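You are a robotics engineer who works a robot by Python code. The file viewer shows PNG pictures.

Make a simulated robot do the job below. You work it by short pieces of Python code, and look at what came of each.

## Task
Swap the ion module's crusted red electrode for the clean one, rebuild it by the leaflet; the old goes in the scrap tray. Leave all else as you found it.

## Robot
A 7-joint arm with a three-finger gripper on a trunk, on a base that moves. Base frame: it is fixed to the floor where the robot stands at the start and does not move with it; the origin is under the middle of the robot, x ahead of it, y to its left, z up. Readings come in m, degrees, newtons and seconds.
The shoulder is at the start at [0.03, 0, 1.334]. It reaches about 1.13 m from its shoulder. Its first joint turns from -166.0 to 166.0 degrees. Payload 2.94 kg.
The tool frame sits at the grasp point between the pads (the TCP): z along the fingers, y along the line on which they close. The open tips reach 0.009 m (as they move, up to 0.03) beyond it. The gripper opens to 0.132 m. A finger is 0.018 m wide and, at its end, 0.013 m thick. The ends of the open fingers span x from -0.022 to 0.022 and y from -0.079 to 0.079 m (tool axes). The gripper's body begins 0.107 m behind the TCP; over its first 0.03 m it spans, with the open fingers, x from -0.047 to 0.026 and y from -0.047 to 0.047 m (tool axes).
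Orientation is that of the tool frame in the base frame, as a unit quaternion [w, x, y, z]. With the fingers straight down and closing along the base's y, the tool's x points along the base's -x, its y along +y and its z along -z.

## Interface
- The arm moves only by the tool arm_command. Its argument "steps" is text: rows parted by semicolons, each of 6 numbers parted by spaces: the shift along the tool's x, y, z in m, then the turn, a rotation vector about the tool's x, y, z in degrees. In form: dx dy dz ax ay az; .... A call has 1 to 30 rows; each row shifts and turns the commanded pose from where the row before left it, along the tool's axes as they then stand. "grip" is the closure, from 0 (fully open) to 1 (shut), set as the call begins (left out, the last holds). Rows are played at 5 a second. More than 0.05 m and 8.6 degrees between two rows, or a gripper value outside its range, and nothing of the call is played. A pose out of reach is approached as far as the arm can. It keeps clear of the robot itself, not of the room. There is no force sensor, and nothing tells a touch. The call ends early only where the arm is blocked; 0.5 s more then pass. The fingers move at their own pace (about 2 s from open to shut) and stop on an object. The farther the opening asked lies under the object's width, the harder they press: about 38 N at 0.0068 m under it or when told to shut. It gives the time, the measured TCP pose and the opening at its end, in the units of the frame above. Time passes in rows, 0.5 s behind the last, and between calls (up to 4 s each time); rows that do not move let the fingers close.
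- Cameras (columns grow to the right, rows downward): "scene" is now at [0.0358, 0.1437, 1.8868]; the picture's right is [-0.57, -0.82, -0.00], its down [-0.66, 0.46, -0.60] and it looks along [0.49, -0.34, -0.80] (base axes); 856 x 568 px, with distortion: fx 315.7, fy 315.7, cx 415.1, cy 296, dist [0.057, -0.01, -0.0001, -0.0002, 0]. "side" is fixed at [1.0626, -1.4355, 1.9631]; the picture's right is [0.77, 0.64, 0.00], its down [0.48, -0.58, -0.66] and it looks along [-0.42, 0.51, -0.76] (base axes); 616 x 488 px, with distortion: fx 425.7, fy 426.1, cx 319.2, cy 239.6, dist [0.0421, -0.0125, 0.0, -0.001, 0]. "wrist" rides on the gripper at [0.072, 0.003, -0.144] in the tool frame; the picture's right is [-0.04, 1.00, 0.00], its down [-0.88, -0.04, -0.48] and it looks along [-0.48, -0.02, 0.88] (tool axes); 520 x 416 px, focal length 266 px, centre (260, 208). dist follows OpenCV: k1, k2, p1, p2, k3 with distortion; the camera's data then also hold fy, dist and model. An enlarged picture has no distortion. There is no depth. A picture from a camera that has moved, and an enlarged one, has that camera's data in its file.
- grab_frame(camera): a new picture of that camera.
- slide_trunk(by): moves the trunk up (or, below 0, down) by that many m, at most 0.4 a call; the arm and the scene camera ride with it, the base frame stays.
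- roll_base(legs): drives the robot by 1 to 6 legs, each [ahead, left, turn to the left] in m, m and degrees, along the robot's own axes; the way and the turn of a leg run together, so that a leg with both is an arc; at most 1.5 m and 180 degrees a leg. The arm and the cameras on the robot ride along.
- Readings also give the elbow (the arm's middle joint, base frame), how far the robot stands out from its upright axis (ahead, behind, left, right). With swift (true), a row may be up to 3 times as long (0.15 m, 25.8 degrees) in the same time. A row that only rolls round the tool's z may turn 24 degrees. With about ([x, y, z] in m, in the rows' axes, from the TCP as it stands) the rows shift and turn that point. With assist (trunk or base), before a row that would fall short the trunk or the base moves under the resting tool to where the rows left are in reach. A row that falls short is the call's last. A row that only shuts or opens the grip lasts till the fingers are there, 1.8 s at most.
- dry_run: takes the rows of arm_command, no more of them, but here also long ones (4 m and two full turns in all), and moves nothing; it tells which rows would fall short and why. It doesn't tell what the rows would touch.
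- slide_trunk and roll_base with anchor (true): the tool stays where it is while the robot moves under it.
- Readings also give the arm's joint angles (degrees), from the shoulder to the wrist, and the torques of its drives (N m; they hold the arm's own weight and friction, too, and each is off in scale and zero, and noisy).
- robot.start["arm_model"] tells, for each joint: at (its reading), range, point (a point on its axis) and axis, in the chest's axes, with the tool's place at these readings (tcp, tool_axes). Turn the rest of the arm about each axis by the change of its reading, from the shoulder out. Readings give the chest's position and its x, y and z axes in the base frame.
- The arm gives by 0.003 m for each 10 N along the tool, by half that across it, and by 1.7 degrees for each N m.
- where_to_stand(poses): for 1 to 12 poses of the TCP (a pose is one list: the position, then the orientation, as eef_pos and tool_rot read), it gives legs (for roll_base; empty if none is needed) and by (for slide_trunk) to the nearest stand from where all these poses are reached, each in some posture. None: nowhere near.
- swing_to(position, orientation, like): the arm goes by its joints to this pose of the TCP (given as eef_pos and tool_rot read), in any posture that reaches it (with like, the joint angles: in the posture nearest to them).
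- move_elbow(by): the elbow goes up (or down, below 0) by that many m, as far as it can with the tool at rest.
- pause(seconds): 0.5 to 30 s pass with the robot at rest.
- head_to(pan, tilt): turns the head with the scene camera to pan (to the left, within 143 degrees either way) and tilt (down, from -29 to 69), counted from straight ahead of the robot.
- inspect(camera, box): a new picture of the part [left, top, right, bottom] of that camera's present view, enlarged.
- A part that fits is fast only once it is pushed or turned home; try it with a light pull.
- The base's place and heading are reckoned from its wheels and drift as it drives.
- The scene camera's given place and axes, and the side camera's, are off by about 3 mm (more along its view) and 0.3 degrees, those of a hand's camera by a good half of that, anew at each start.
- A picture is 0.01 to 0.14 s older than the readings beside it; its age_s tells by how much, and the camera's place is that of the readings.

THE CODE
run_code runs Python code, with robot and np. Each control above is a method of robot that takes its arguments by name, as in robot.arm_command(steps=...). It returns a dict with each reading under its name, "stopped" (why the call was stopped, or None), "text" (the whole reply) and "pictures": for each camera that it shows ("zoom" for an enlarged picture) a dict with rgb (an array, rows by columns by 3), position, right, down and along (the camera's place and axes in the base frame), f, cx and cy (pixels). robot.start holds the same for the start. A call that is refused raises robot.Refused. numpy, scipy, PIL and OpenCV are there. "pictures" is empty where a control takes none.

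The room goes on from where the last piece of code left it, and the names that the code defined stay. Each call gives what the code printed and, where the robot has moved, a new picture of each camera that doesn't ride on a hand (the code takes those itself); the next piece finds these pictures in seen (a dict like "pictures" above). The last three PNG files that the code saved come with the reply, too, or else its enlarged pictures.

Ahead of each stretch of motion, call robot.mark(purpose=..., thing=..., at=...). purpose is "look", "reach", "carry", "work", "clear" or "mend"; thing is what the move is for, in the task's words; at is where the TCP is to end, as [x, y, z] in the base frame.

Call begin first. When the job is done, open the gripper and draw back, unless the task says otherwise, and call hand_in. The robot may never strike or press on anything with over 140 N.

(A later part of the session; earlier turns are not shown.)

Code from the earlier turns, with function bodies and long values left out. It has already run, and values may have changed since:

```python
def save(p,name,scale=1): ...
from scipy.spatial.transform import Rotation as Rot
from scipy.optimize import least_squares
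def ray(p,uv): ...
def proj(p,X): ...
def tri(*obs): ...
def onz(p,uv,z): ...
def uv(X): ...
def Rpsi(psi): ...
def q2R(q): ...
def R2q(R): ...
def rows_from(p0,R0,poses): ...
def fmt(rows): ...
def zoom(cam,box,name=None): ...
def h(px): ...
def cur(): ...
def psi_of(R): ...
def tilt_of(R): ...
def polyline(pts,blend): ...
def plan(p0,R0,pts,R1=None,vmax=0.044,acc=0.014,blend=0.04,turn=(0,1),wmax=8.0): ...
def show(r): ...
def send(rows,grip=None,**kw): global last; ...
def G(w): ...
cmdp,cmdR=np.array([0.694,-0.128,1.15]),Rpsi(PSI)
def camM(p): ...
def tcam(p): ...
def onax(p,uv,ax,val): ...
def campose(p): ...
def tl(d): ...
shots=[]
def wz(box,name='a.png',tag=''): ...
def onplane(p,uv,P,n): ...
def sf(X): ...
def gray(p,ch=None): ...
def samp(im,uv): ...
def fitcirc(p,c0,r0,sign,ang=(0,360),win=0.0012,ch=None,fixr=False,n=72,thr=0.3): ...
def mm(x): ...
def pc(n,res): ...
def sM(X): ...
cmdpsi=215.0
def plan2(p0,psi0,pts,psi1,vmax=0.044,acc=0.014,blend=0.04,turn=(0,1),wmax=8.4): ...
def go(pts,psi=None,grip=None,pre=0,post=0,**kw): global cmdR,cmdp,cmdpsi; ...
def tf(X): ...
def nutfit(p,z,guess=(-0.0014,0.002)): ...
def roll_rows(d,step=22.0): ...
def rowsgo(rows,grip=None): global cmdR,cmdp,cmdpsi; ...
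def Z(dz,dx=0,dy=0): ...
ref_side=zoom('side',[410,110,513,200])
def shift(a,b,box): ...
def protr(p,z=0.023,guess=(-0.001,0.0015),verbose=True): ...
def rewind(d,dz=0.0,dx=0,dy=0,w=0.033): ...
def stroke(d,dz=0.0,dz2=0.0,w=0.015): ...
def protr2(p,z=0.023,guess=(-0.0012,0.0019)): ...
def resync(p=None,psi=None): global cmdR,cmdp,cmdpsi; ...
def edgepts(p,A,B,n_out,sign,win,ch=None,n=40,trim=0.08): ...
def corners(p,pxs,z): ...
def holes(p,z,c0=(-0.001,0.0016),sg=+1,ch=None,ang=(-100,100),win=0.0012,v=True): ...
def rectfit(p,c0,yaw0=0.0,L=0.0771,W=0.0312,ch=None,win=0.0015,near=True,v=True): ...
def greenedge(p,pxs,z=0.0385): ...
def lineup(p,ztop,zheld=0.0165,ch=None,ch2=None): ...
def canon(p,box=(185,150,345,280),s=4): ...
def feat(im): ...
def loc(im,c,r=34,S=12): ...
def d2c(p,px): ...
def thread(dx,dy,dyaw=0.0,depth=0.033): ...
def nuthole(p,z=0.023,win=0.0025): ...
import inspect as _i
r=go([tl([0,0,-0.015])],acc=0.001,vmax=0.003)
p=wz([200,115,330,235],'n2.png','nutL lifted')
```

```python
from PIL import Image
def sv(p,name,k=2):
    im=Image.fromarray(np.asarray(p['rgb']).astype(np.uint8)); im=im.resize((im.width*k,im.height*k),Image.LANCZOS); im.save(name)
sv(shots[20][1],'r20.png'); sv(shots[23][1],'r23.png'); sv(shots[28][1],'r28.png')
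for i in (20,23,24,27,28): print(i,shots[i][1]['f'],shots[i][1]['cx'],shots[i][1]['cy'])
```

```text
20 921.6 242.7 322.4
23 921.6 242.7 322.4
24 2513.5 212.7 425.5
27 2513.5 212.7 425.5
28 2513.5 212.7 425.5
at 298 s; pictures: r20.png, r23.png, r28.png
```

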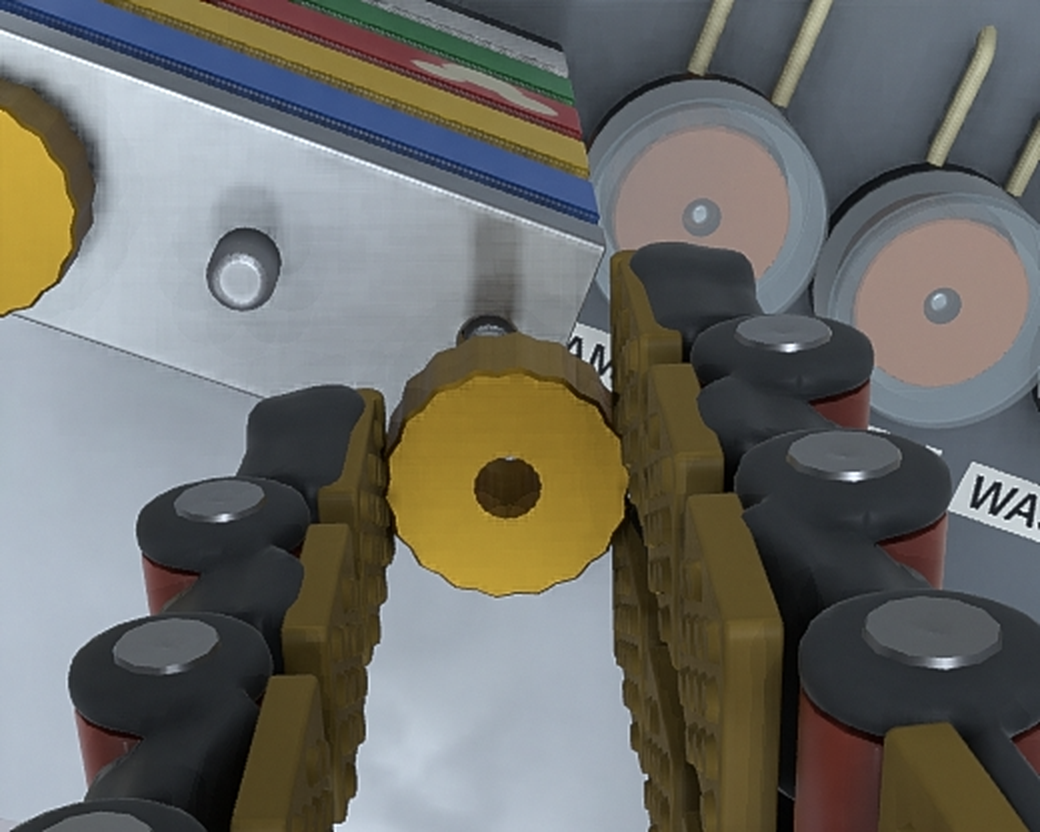

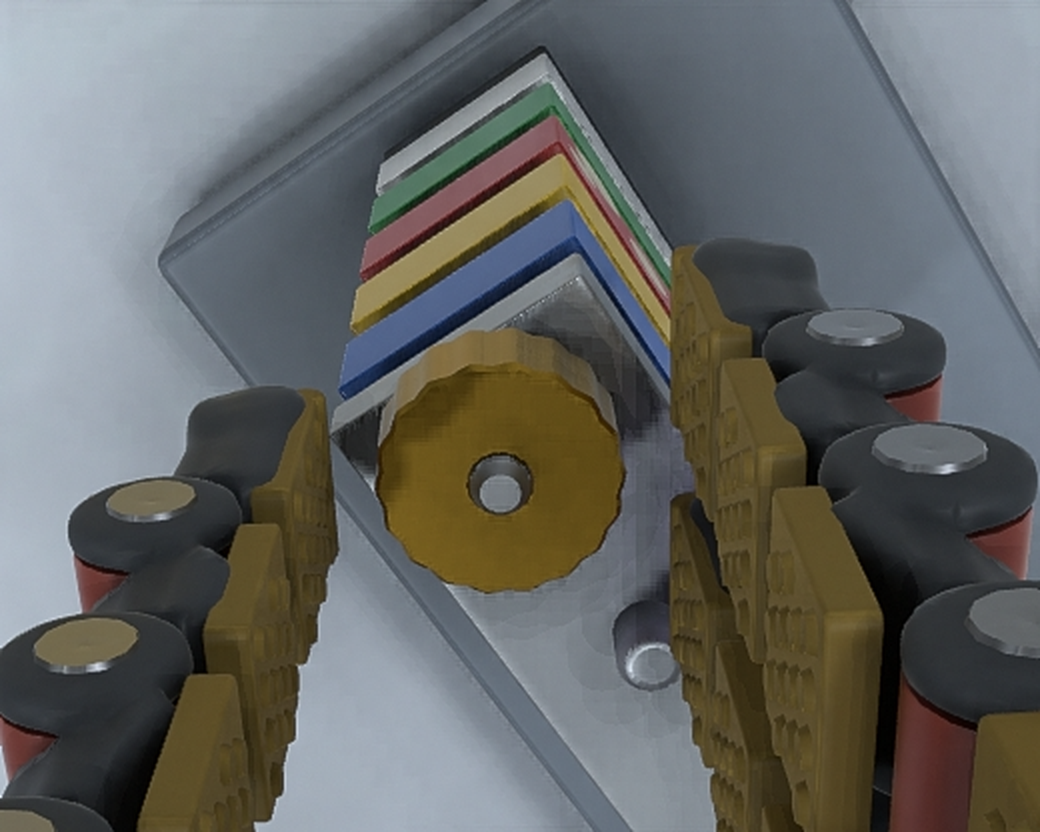

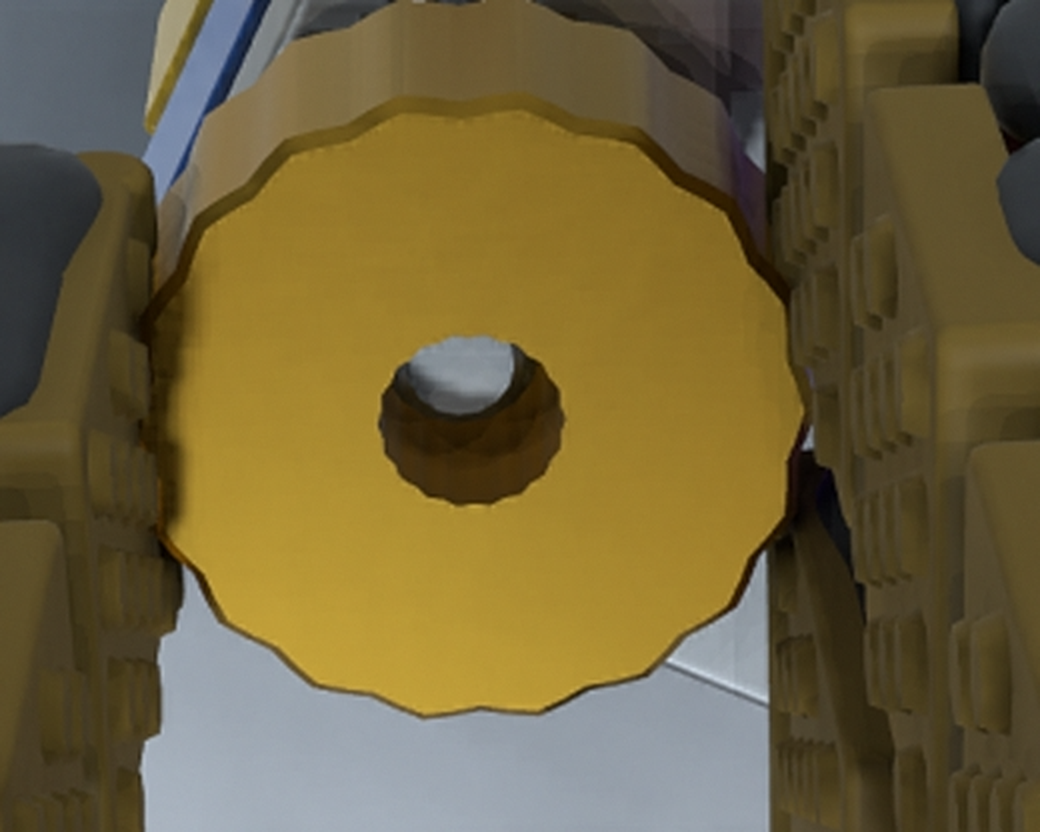

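```python
tgt=np.array([0.7100,-0.1014,1.118])
pts=[[0.578,-0.425,1.05],[0.66,-0.22,1.145],[0.7100,-0.1014,1.142],tgt]
poses=plan2(cmdp,cmdpsi,pts,359.0,acc=0.005,vmax=0.034,turn=(0.05,0.97),blend=0.03)
print(len(poses)); print(np.array([np.r_[a,psi_of(b)] for a,b in poses]).round(3))
d=robot.dry_run(steps=fmt(rows_from(cmdp,cmdR,poses))); print(d['text'][:600])
```

```text
20
[[  0.57   -0.443   0.959 280.   ]
 [  0.571  -0.441   0.969 280.   ]
 [  0.572  -0.438   0.983 280.   ]
 [  0.574  -0.434   1.003 282.821]
 [  0.576  -0.429   1.027 288.464]
 [  0.582  -0.414   1.052 294.107]
 [  0.593  -0.386   1.068 299.75 ]
 [  0.605  -0.357   1.081 305.393]
 [  0.617  -0.328   1.095 311.036]
 [  0.628  -0.3     1.108 316.679]
 [  0.64   -0.271   1.122 322.321]
 [  0.651  -0.242   1.135 327.964]
 [  0.664  -0.211   1.143 333.607]
 [  0.677  -0.18    1.144 339.25 ]
 [  0.689  -0.152   1.143 344.893]
 [  0.698  -0.129   1.143 350.536]
 [  0.706  -0.111   1.142 356.179]
 [  0.71   -0.102   1.133 359.   ]
 [  0.71   -0.101   1.123 359.   ]
 [  0.71   -0.101   1.118 359.   ]]
every row is in reach
at 298 s; pictures: scene, side
```

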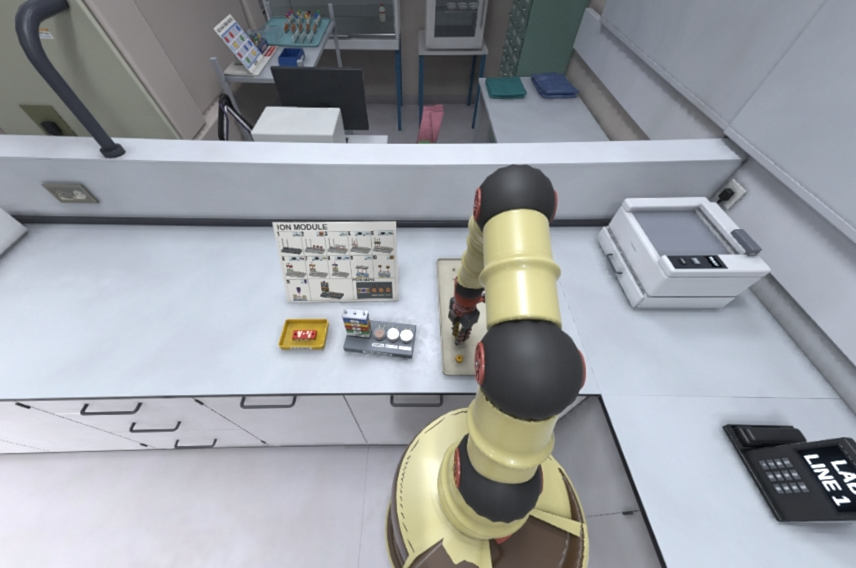

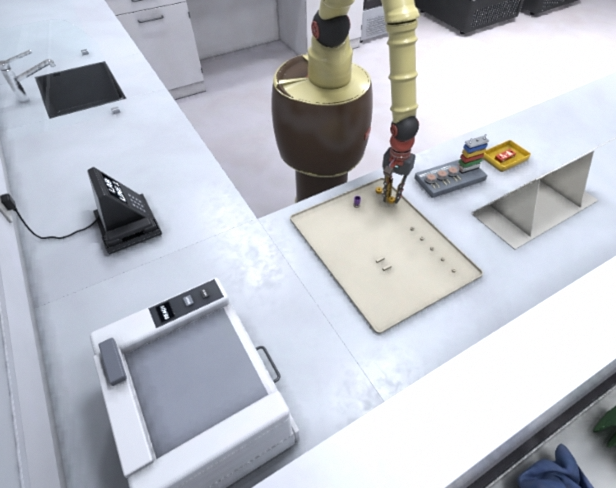

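```python
robot.mark(purpose='carry',thing='left thumb nut',at=[0.7100,-0.1014,1.0945])
r=go(pts,359.0,acc=0.005,vmax=0.034,turn=(0.05,0.97),blend=0.03)
p=wz([190,95,340,215],'n3.png','nutL above rod'); nuthole(p)
```

```text
t 302.8 pos [0.7068, -0.098, 1.1195] psi 358.74 tilt [-0.   -0.34] w 0.0237 stop None 
  q [-0.9, 18.7, 31.8, 85.6, -0.4, 43.8, -162.7] tau [-1.33, -32.11, -22.7, -16.13, -0.02, 0.16, 0.31]
  rows 20 cmd [ 0.71   -0.1014  1.118 ] psi 359.00 meas-cmd mm [-3.2  3.4  1.5]
  shot 110 cam-derived [ 0.7069 -0.0979  1.1185] psi 358.87 tilt [ 0.08 -0.25] minus cmd mm [-3.1  3.5  0.5]
nut hole c [-0.55  2.01 23.  ] dia 6.58 res 0.03
nut rim c [-0.61  2.02 23.  ] dia 23.67 res 0.11
at 303 s; pictures: scene, side, n3.png
```

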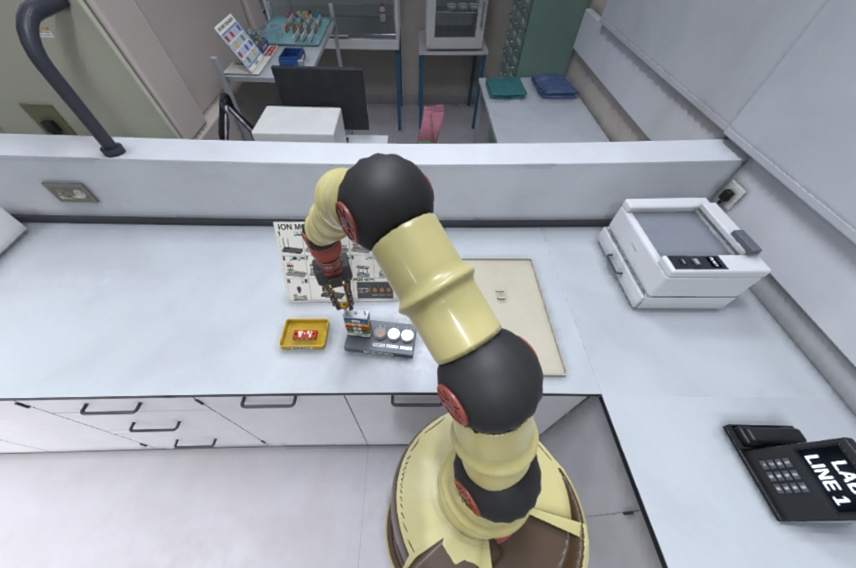

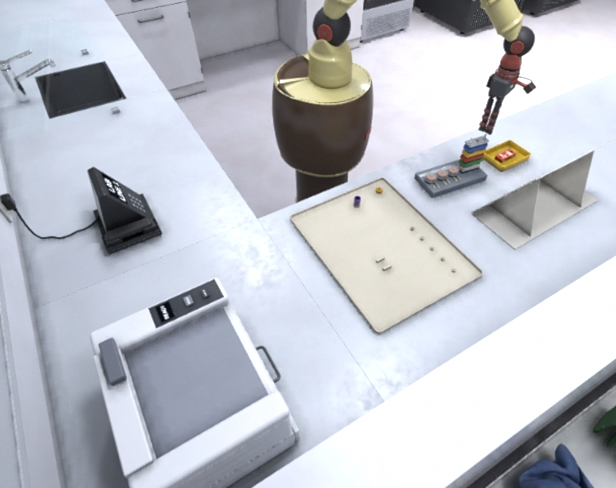

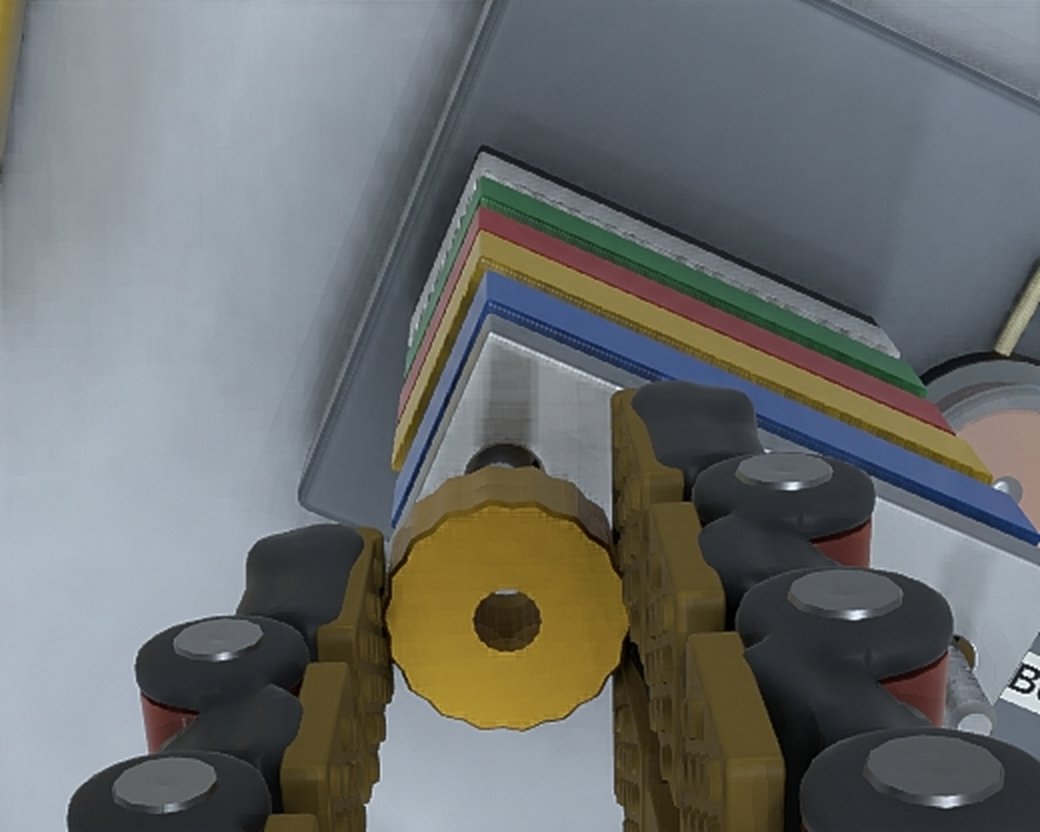

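```python
pa=wz([243,145,287,180],'n4.png','rod base')
pb=wz([200,95,420,271],'n5.png','plate')
```

```text
shot 111 cam-derived [ 0.7069 -0.0979  1.1185] psi 358.87 tilt [ 0.08 -0.25] minus cmd mm [-3.1  3.5  0.5]
  shot 112 cam-derived [ 0.7069 -0.0979  1.1185] psi 358.87 tilt [ 0.08 -0.25] minus cmd mm [-3.1  3.5  0.5]
at 303 s; pictures: n4.png, n5.png
```

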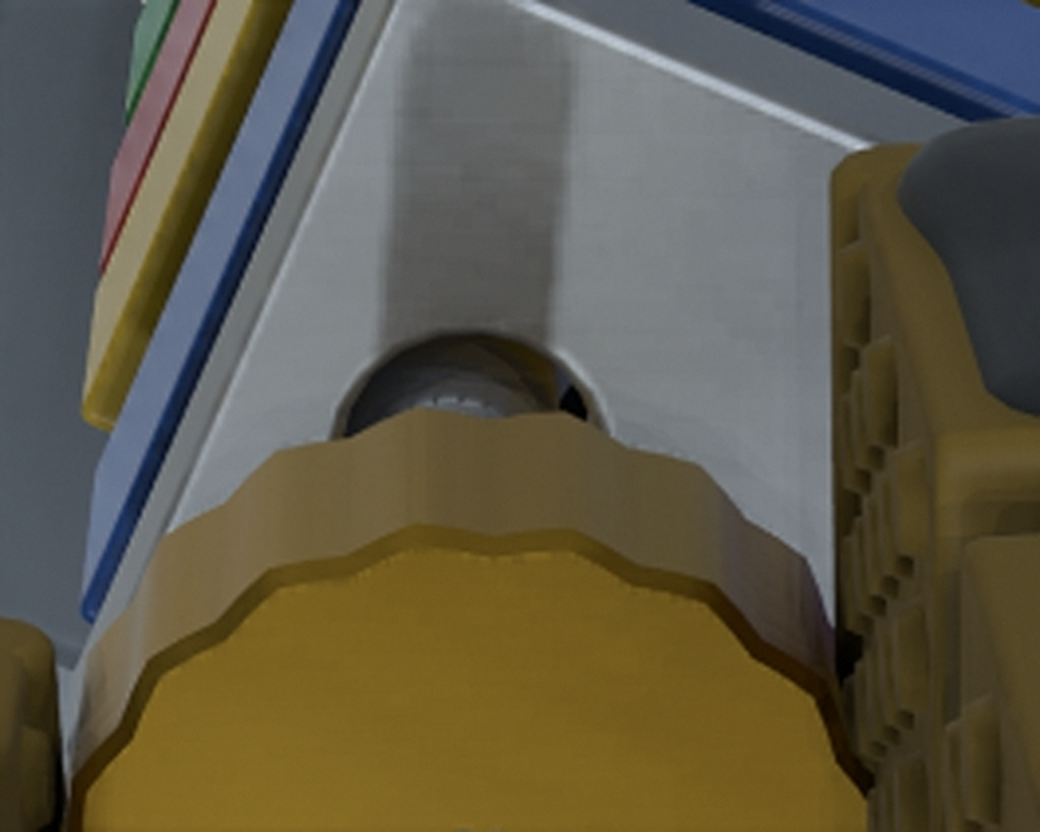

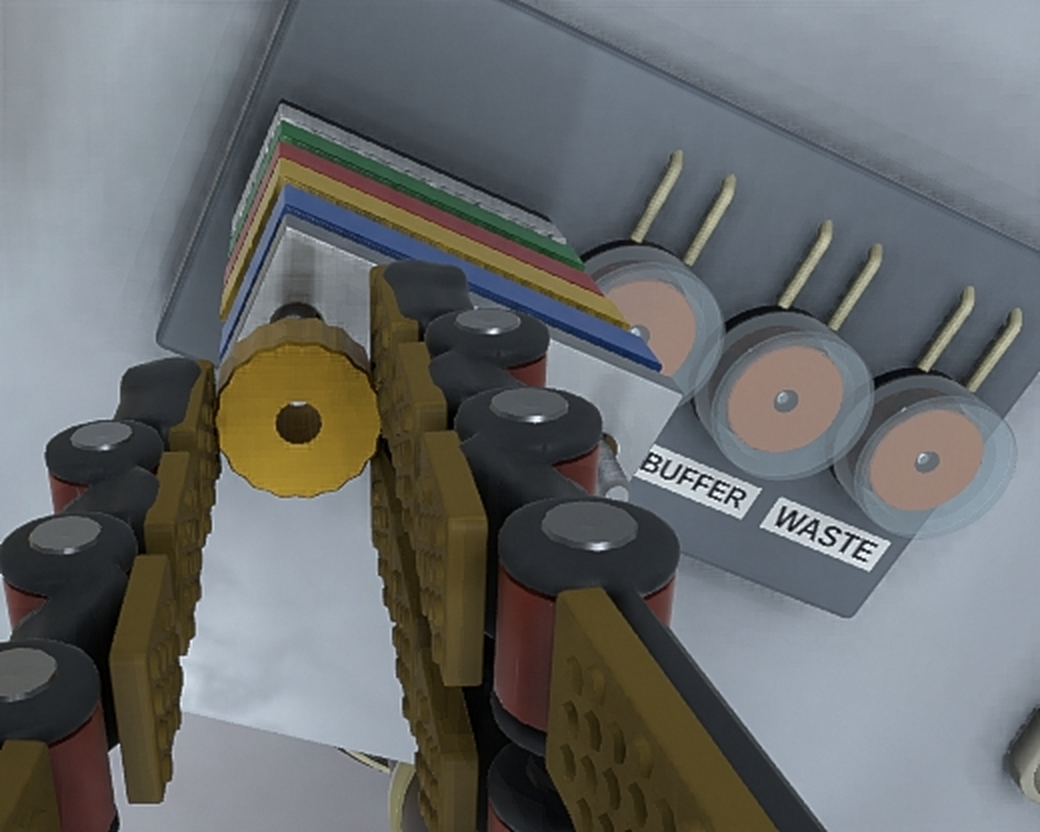

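```python
pc2=wz([310,180,354,215],'n6.png','right rod')
T=tcam(pa)
for z in (0.060,0.062,0.064):
    a=fitcirc(T,[-0.001,0.002,z],0.00468,+1,ang=(-70,70),win=0.0015,fixr=True); pc('plate hole',a)
    print('  refl',mm((onz(T,h((383,300)),z)+onz(T,h((555,300)),z))/2), 'rod far edge',mm(onz(T,h((447,390)),z)))
P,R=campose(pa); print('vertical in tool',np.degrees((R.T@[0,0,-1])[:2]))
# reference: right nut lifted
T0=tcam(shots[20][1]); print(nuthole(shots[20][1]))
for z in (0.060,0.062,0.064):
    a=fitcirc(T0,[-0.001,0.0,z],0.00387,+1,ang=(-70,70),win=0.0015,fixr=True); pc('ref plate hole',a)
print(campose(shots[20][1])[0], campose(shots[23][1])[0])
T23=tcam(shots[23][1]); nuthole(shots[23][1])
```

```text
shot 113 cam-derived [ 0.7069 -0.0979  1.1185] psi 358.87 tilt [ 0.08 -0.25] minus cmd mm [-3.1  3.5  0.5]
plate hole c [ 0.84  2.09 60.  ] dia 9.36 res 0.06
  refl [ 6.58  2.44 60.  ] rod far edge [ 3.48  1.58 60.  ]
plate hole c [ 0.19  2.06 62.  ] dia 9.36 res 0.05
  refl [ 5.94  2.43 62.  ] rod far edge [ 2.81  1.56 62.  ]
plate hole c [-0.46  2.03 64.  ] dia 9.36 res 0.06
  refl [ 5.3   2.43 64.  ] rod far edge [ 2.14  1.55 64.  ]
vertical in tool [-0.0926 -0.2523]
nut hole c [-1.13  2.04 23.  ] dia 6.54 res 0.04
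nut rim c [-1.18  2.08 23.  ] dia 23.55 res 0.11
[-0.0011  0.002   0.023 ]
ref plate hole c [ 0.5   0.27 60.  ] dia 7.74 res 0.05
ref plate hole c [-0.16  0.23 62.  ] dia 7.74 res 0.06
ref plate hole c [-0.83  0.19 64.  ] dia 7.74 res 0.06
[ 0.6801 -0.1529  1.1194] [ 0.7076 -0.0991  1.0919]
nut hole c [-0.66  1.34 23.  ] dia 6.47 res 0.04
nut rim c [-0.43  1.33 23.  ] dia 24.16 res 0.11
at 303 s; pictures: n6.png
```

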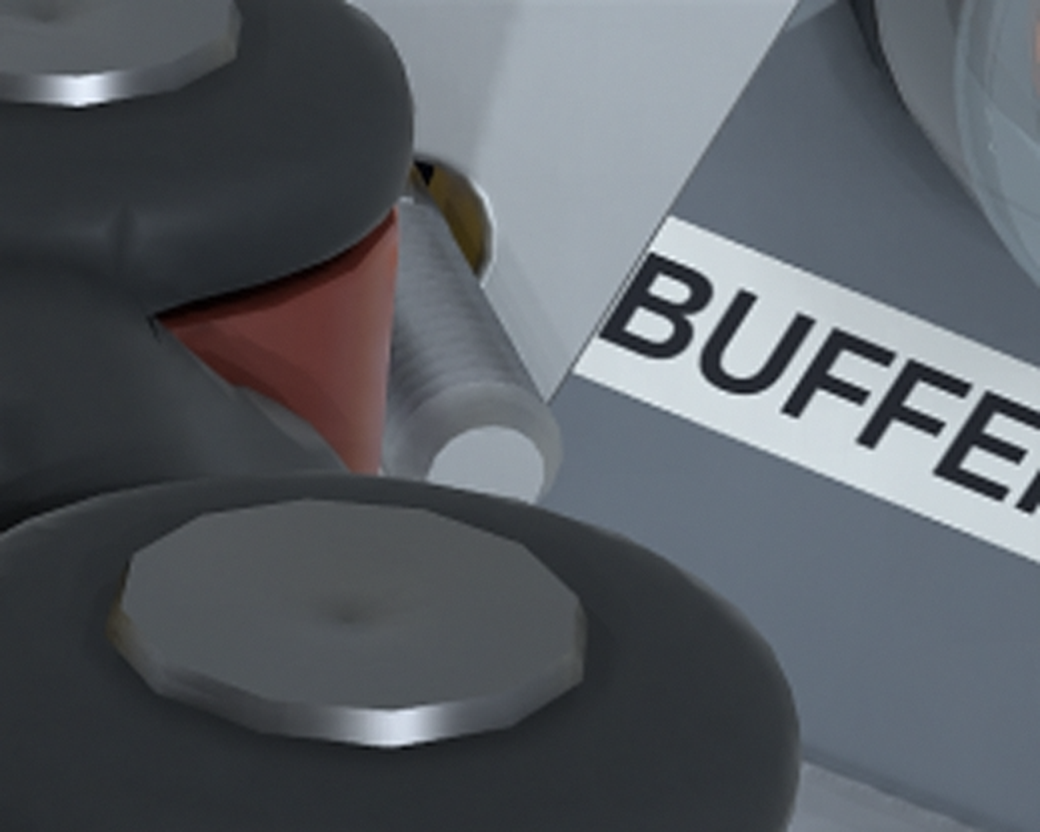

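```python
T=tcam(pc2)
for z in (0.046,0.0475,0.049):
    c0=onz(T,h((487,470)),z)
    a=fitcirc(T,c0,0.002,-1,ang=(-110,110),win=0.0006); pc('right tip',a)
    P,R=campose(pa); d=R.T@(0.0597*np.array([np.cos(np.radians(63.0)),np.sin(np.radians(63.0)),0]))
    print('   left tip',mm(a[0]+d))
```

```text
right tip c [-26.38  55.28  46.  ] dia 3.9 res 0.01
   left tip [-0.33  1.56 45.8 ]
right tip c [-27.16  55.69  47.5 ] dia 3.93 res 0.01
   left tip [-1.11  1.98 47.3 ]
right tip c [-27.94  56.1   49.  ] dia 3.96 res 0.01
   left tip [-1.89  2.39 48.8 ]
at 303 s; pictures: none, as the robot has not moved
```

```python
w=np.array([2,3,4,4,3,3,2,1.5,1.0]); w=w/w.sum()*(1.118-1.0940)
r=rowsgo([Z(x) for x in w])
p=wz([243,163,287,207],'n7.png','nutL on rod'); 
try: protr(p,guess=(-0.0006,0.002)); protr2(p,guess=(-0.0006,0.002))
except Exception as e: print(e)
p2=wz([190,120,340,240],'n8.png','nutL on rod wide')
```

```text
t 304.9 pos [0.7107, -0.0983, 1.1057] psi 358.85 tilt [ 0.69 -0.12] w 0.0237 stop None 
  q [-0.8, 20.0, 32.3, 84.9, -0.4, 41.9, -162.8] tau [-0.87, -18.49, -10.33, -3.38, 0.2, 0.81, 0.24]
  rows 9 cmd [ 0.71   -0.1014  1.094 ] psi 359.00 meas-cmd mm [ 0.7  3.1 11.7] dpsi -0.15
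  shot 114 cam-derived [ 0.7116 -0.0974  1.1055] psi 358.85 tilt [ 0.85 -0.16] minus cmd mm [ 1.6  4.  11.5]
hole [-0.54  1.99 23.  ] 6.99 tip [ 0.26  1.6  23.  ] 3.92 protrusion -1.86
hole [-0.55  1.99 23.  ] 6.99 protrusion -8.17 edge 10.2
  shot 115 cam-derived [ 0.7116 -0.0974  1.1055] psi 358.85 tilt [ 0.85 -0.16] minus cmd mm [ 1.6  4.  11.5]
at 305 s; pictures: scene, side, n7.png, n8.png
```

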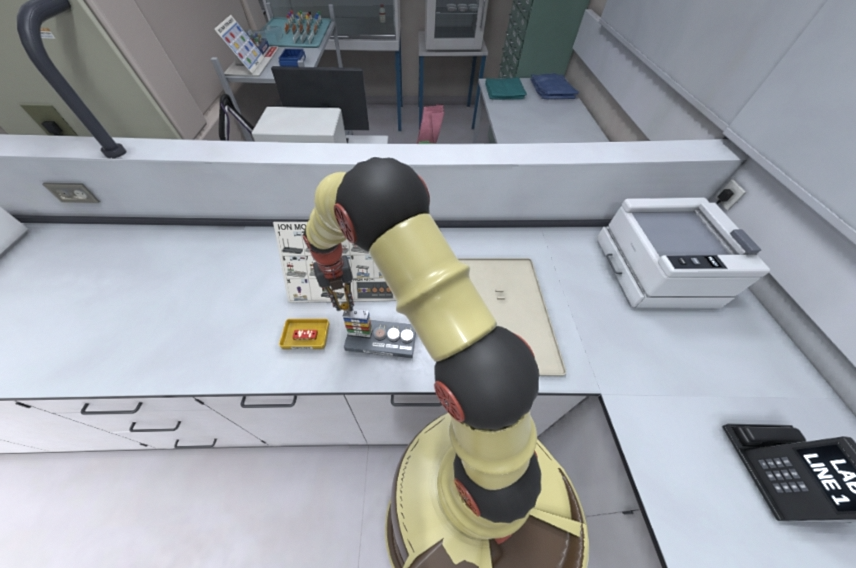

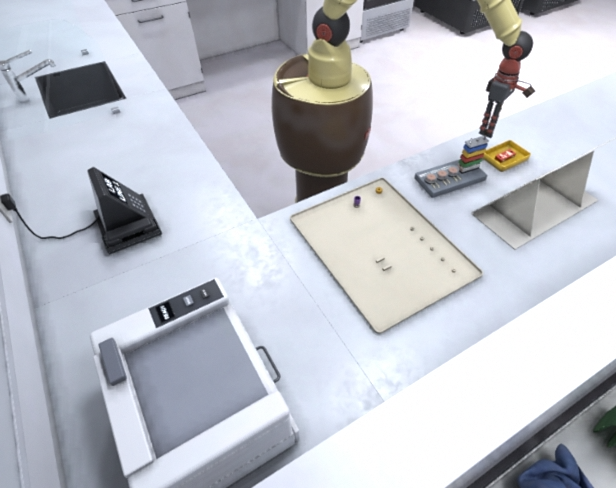

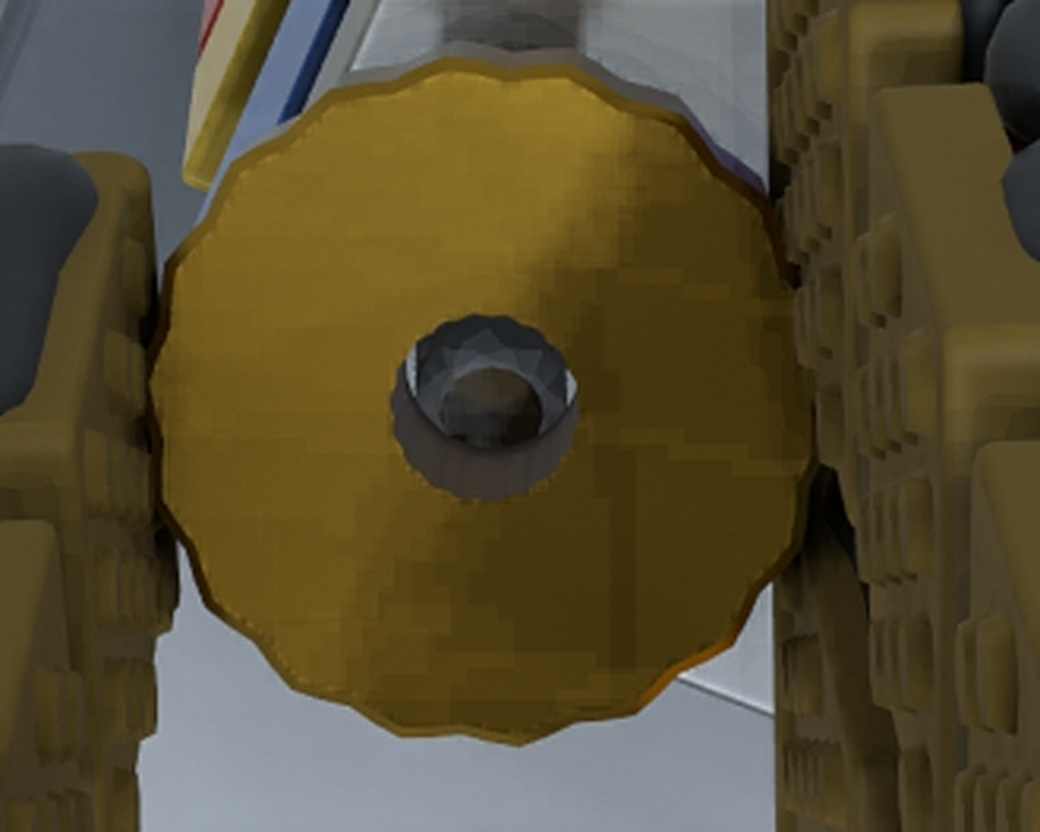

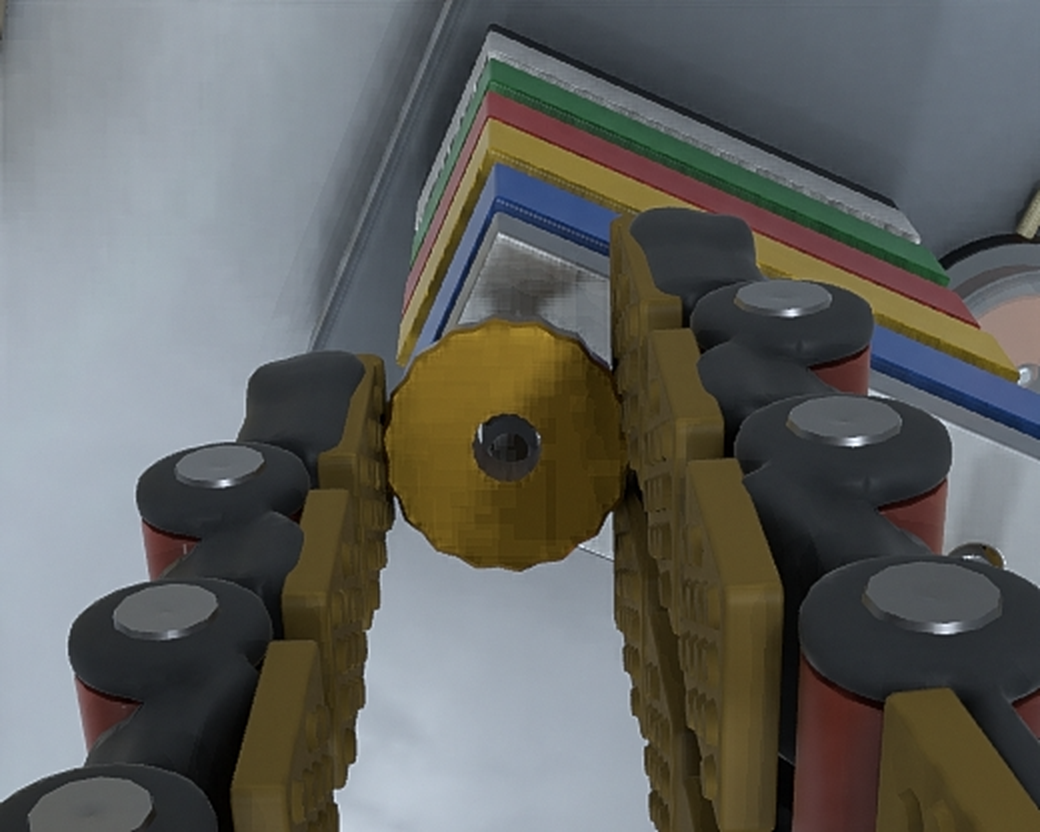

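```python
def circ3(c,n,r,A):
    n=n/np.linalg.norm(n); e1=np.array([1,0,0.])-n*n[0]; e1/=np.linalg.norm(e1); e2=np.cross(n,e1)
    return c+r*(np.outer(np.cos(A),e1)+np.outer(np.sin(A),e2))
def edgepts(T,X,C,sign,ch,win=5):
    im=gray(T,ch); U=proj(T,X); Cc=proj(T,np.atleast_2d(C))[0]; D=U-Cc; D/=np.linalg.norm(D,axis=1)[:,None]
    t=np.linspace(-win,win,41); S=U[:,None,:]+D[:,None,:]*t[None,:,None]
    I=samp(im,S.reshape(-1,2)).reshape(len(U),-1); g=np.gradient(I,axis=1); g=np.abs(g) if sign==0 else g*sign
    k=g.argmax(1); return S[np.arange(len(U)),k]
def nutpose(p,c0=(-0.0005,0.002,0.023),a0=0.0,H=0.012,Rr=0.0118,Rh=0.00329,bottom=None,v=True):
    T=tcam(p); x=np.r_[c0,a0,0.]
    nn=lambda x:np.array([-np.sin(x[3]),np.sin(x[4]),np.cos(x[3])*np.cos(x[4])])   # axis, pointing down the fingers
    def rad(U,c,n):
        out=[]
        for q in U:
            o,d=ray(T,q); X=o+d*((c-o)@n)/(d@n); out.append(np.linalg.norm(X-c))
        return np.array(out)
    for it in range(3):
        A=np.radians(np.arange(0,360,5.)); Ar=np.radians(np.r_[np.arange(-60,61,2.),np.arange(120,241,2.)])
        Uh=edgepts(T,circ3(x[:3],nn(x),Rh,A),x[:3],+1,(1,0,-1),win=8 if it==0 else 4)
        Ur=edgepts(T,circ3(x[:3],nn(x),Rr,Ar),x[:3],-1,(1,0,-1),win=14 if it==0 else 9)
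        def f(x):
            r=[rad(Uh,x[:3],nn(x))-Rh,(rad(Ur,x[:3],nn(x))-Rr)*0.5]
            if bottom is not None: r.append(2*(rad(bottom,x[:3]+H*nn(x),nn(x))-Rh))
            return np.concatenate(r)
        s=least_squares(f,x,loss='cauchy',f_scale=0.0001,x_scale=[.001,.001,.001,.05,.05]); x=s.x
    if v: print('top centre',mm(x[:3]),'tilt',np.degrees(x[3:]).round(1),'bottom centre',mm(x[:3]+H*nn(x)),'res',mm(np.median(np.abs(s.fun))))
    return x[:3],nn(x)
pt=shots[114][1]
bot=np.array([h(q) for q in [(405,375),(413,405),(430,430),(455,446),(485,452),(515,447),(545,432),(565,410)]])
c,n=nutpose(pt,a0=0.25,bottom=bot)
bot0=np.array([h(q) for q in [(396,375),(412,397),(440,412),(470,417),(500,410),(525,392)]])
for H in (0.010,0.011,0.012,0.013): nutpose(shots[28][1],c0=(-0.0012,0.0015,0.023),bottom=bot0,H=H)
for H in (0.010,0.011,0.012,0.013): nutpose(pt,a0=0.25,bottom=bot,H=H)
T=tcam(pt)
for z in (0.033,0.034,0.035): 
    a=fitcirc(T,onz(T,h((490,412)),z),0.002,0,ang=(-100,100),win=0.0005); pc('rod tip',a)
print(shift(ref_side, zoom('side',[410,110,513,200]),(20,300,250,480)))
```

```text
top centre [ 2.28  2.02 16.55] tilt [15.7  0.9] bottom centre [-0.98  2.22 28.1 ] res 0.06
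top centre [-2.08  1.5  25.44] tilt [ 4.3 -0.7] bottom centre [-2.83  1.38 35.41] res 0.05
top centre [-2.49  1.49 26.39] tilt [ 6.  -0.7] bottom centre [-3.64  1.35 37.33] res 0.07
top centre [-1.3   1.52 23.64] tilt [ 1.8 -0.7] bottom centre [-1.67  1.36 35.63] res 0.05
top centre [-1.16  1.52 23.3 ] tilt [ 1.3 -0.7] bottom centre [-1.45  1.37 36.3 ] res 0.05
top centre [ 2.47  2.02 16.08] tilt [14.   1.1] bottom centre [ 0.05  2.21 25.78] res 0.06
top centre [ 2.36  2.03 16.34] tilt [15.  1.] bottom centre [-0.47  2.22 26.96] res 0.06
top centre [ 2.28  2.02 16.55] tilt [15.7  0.9] bottom centre [-0.98  2.22 28.1 ] res 0.06
top centre [ 2.22  2.02 16.68] tilt [16.4  0.9] bottom centre [-1.44  2.23 29.15] res 0.06
rod tip c [-5.2  2.2 33. ] dia 3.94 res 0.01
rod tip c [-5.63  2.19 34.  ] dia 3.96 res 0.01
rod tip c [-6.07  2.19 35.  ] dia 3.98 res 0.01
[-0.02  0.02]
at 305 s; pictures: 365_zoom.png
```

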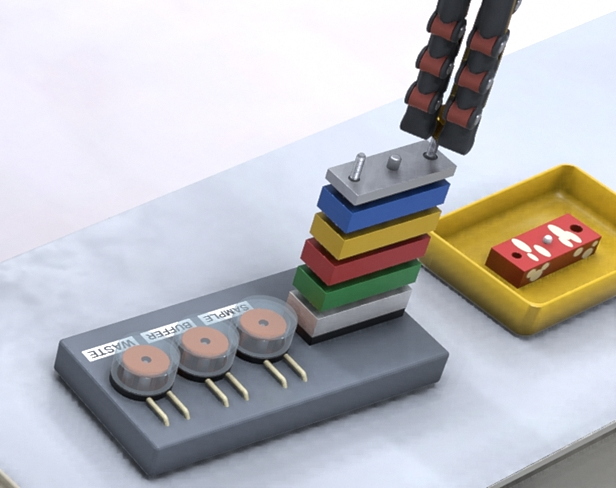

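```python
robot.mark(purpose='mend',thing='left thumb nut',at=[0.7100,-0.1014,1.1085])
r=rowsgo([Z(-0.003),Z(-0.004),Z(-0.004),Z(-0.0025),Z(-0.001)])
p=wz([243,163,287,207],'n9.png','nutL eased')
p2=wz([190,120,340,240],'n10.png','nutL eased wide')
```

```text
t 306.2 pos [0.7066, -0.0997, 1.1087] psi 358.85 tilt [ 0.11 -0.34] w 0.0237 stop None 
  q [-0.8, 19.1, 32.3, 85.7, -0.4, 42.4, -162.8] tau [-0.96, -31.16, -21.78, -16.35, 0.02, 0.23, 0.32]
  rows 5 cmd [ 0.71   -0.1014  1.1085] psi 359.00 meas-cmd mm [-3.4  1.7  0.2] dpsi -0.15
  shot 116 cam-derived [ 0.7083 -0.0983  1.1087] psi 358.91 tilt [ 0.28 -0.23] minus cmd mm [-1.7  3.1  0.2]
  shot 117 cam-derived [ 0.7083 -0.0983  1.1087] psi 358.91 tilt [ 0.28 -0.23] minus cmd mm [-1.7  3.1  0.2]
at 306 s; pictures: scene, side, n9.png, n10.png
```

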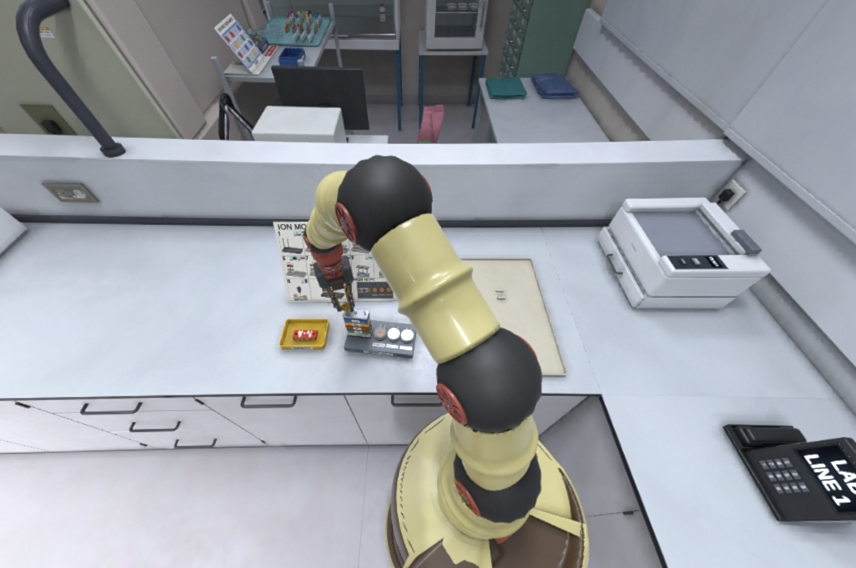

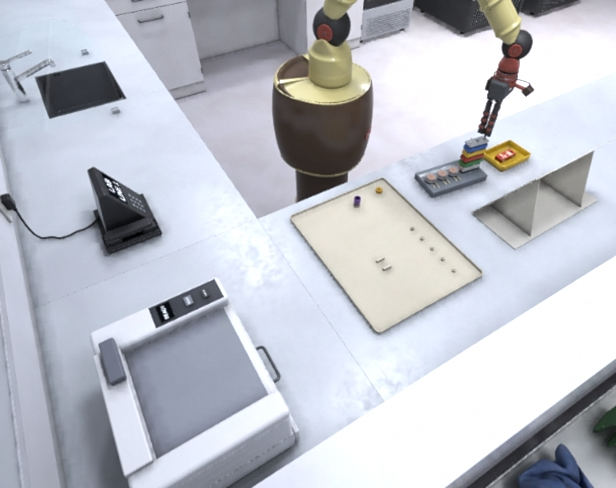

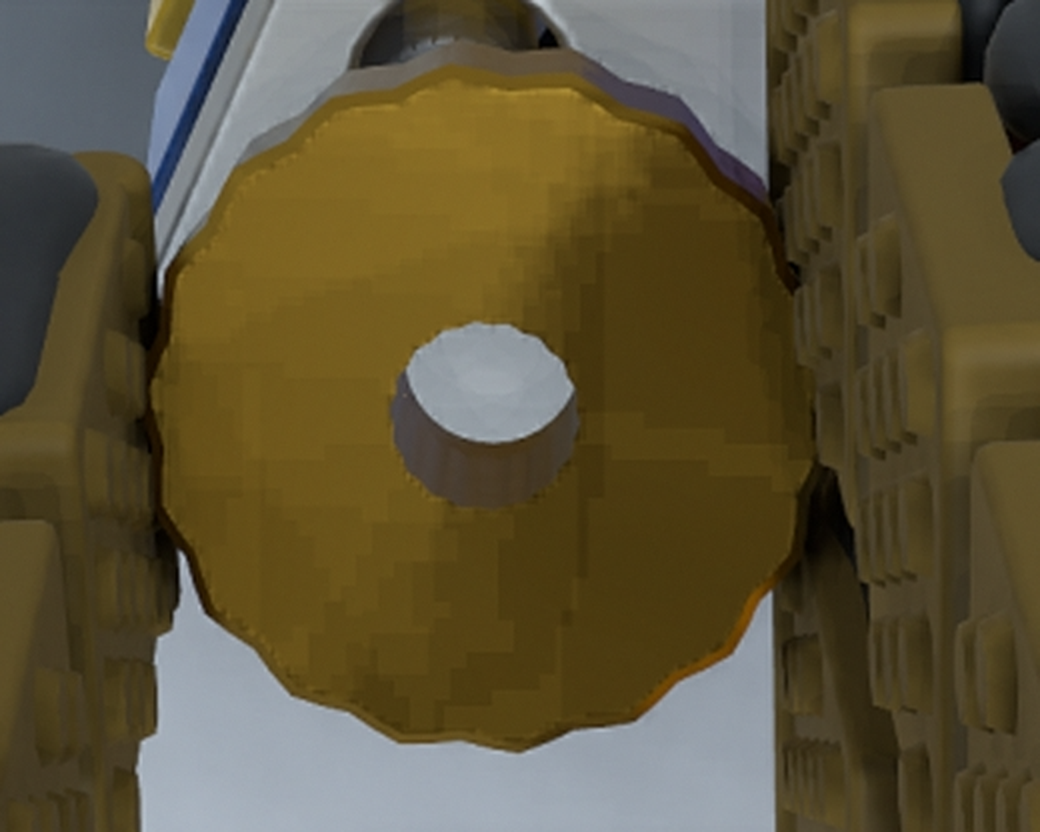

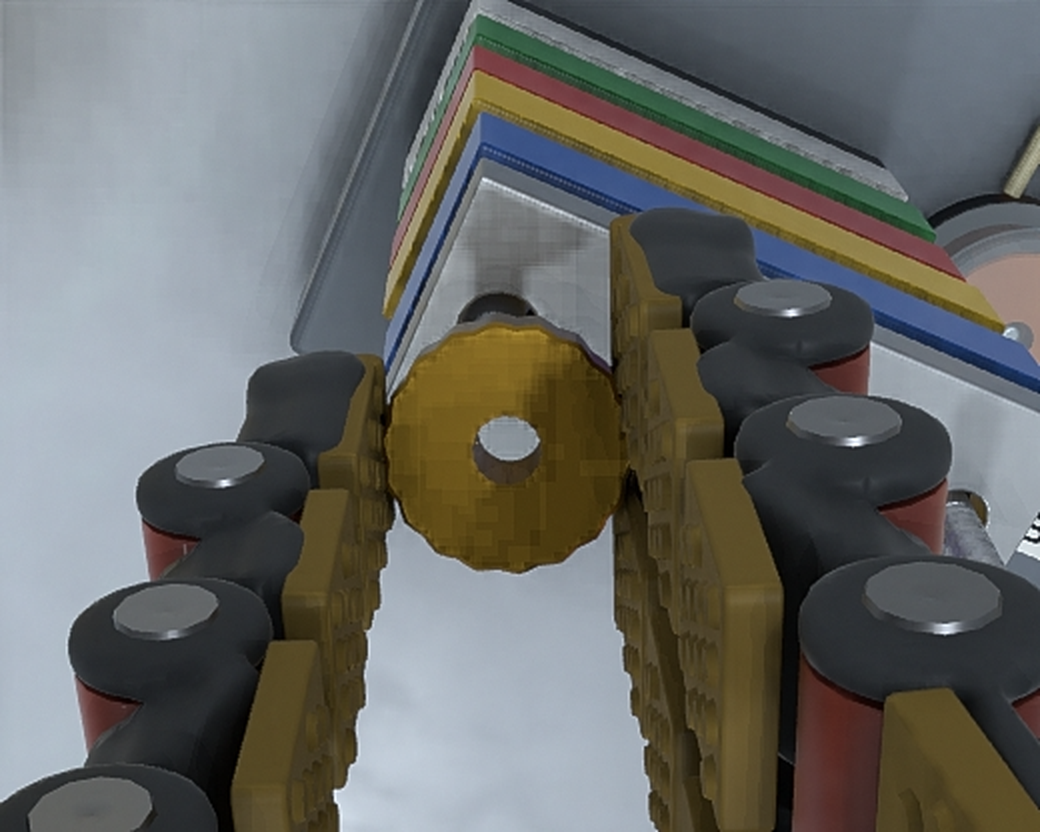

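```python
def runposes(poses,grip=None,pre=0,post=0):
    global cmdp,cmdR
    rows=[np.zeros(6)]*pre+rows_from(cmdp,cmdR,poses)+[np.zeros(6)]*post
    r=send(rows,grip=grip); cmdp,cmdR=poses[-1]
    print('  rows',len(rows),'cmd',cmdp.round(4),'meas-cmd mm',((np.array(r['eef_pos'])-cmdp)*1000).round(1)); return r
Bt=np.array([-0.0041,0.0021,0.0355])
B0=cmdp+cmdR@Bt; R0=cmdR.copy()
poses=[]
for f in (0.12,0.35,0.65,0.88,1.0):
    R=R0@Rot.from_rotvec([0,15*f,0],degrees=True).as_matrix()
    B=B0+R0@np.array([0.0021,0,-0.0005])*f
    poses.append((B-R@Bt,R))
print(np.array(rows_from(cmdp,cmdR,poses)).round(4))
robot.mark(purpose='mend',thing='left thumb nut',at=[float(x) for x in poses[-1][0].round(4)])
r=runposes(poses)
p=wz([243,163,287,207],'n11.png','nutL leaned')
p2=wz([190,120,340,240],'n12.png','nutL leaned wide')
z=zoom('side',[452,105,512,165],'n13.png')
```

```text
[[-0.0009  0.     -0.0002 -0.      1.8     0.    ]
 [-0.0017 -0.     -0.0003  0.      3.45   -0.    ]
 [-0.0022 -0.     -0.0003 -0.      4.5    -0.    ]
 [-0.0016  0.     -0.0002 -0.      3.45    0.    ]
 [-0.0009  0.     -0.0001  0.      1.8    -0.    ]]
t 307.5 pos [0.6992, -0.099, 1.1101] psi 358.97 tilt [14.88 -0.36] w 0.0237 stop None 
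  q [-3.2, 9.6, 38.5, 94.7, -12.6, 23.2, -149.8] tau [-0.47, -27.51, -21.56, -14.79, 0.02, -0.42, 0.21]
  rows 5 cmd [ 0.7028 -0.1013  1.1089] meas-cmd mm [-3.6  2.3  1.2]
  shot 118 cam-derived [ 0.6997 -0.0975  1.1096] psi 359.02 tilt [14.9  -0.33] minus cmd mm [-3.1  3.7  0.8]
  shot 119 cam-derived [ 0.6997 -0.0975  1.1096] psi 359.02 tilt [14.9  -0.33] minus cmd mm [-3.1  3.7  0.8]
at 308 s; pictures: scene, side, n11.png, n12.png, n13.png
```

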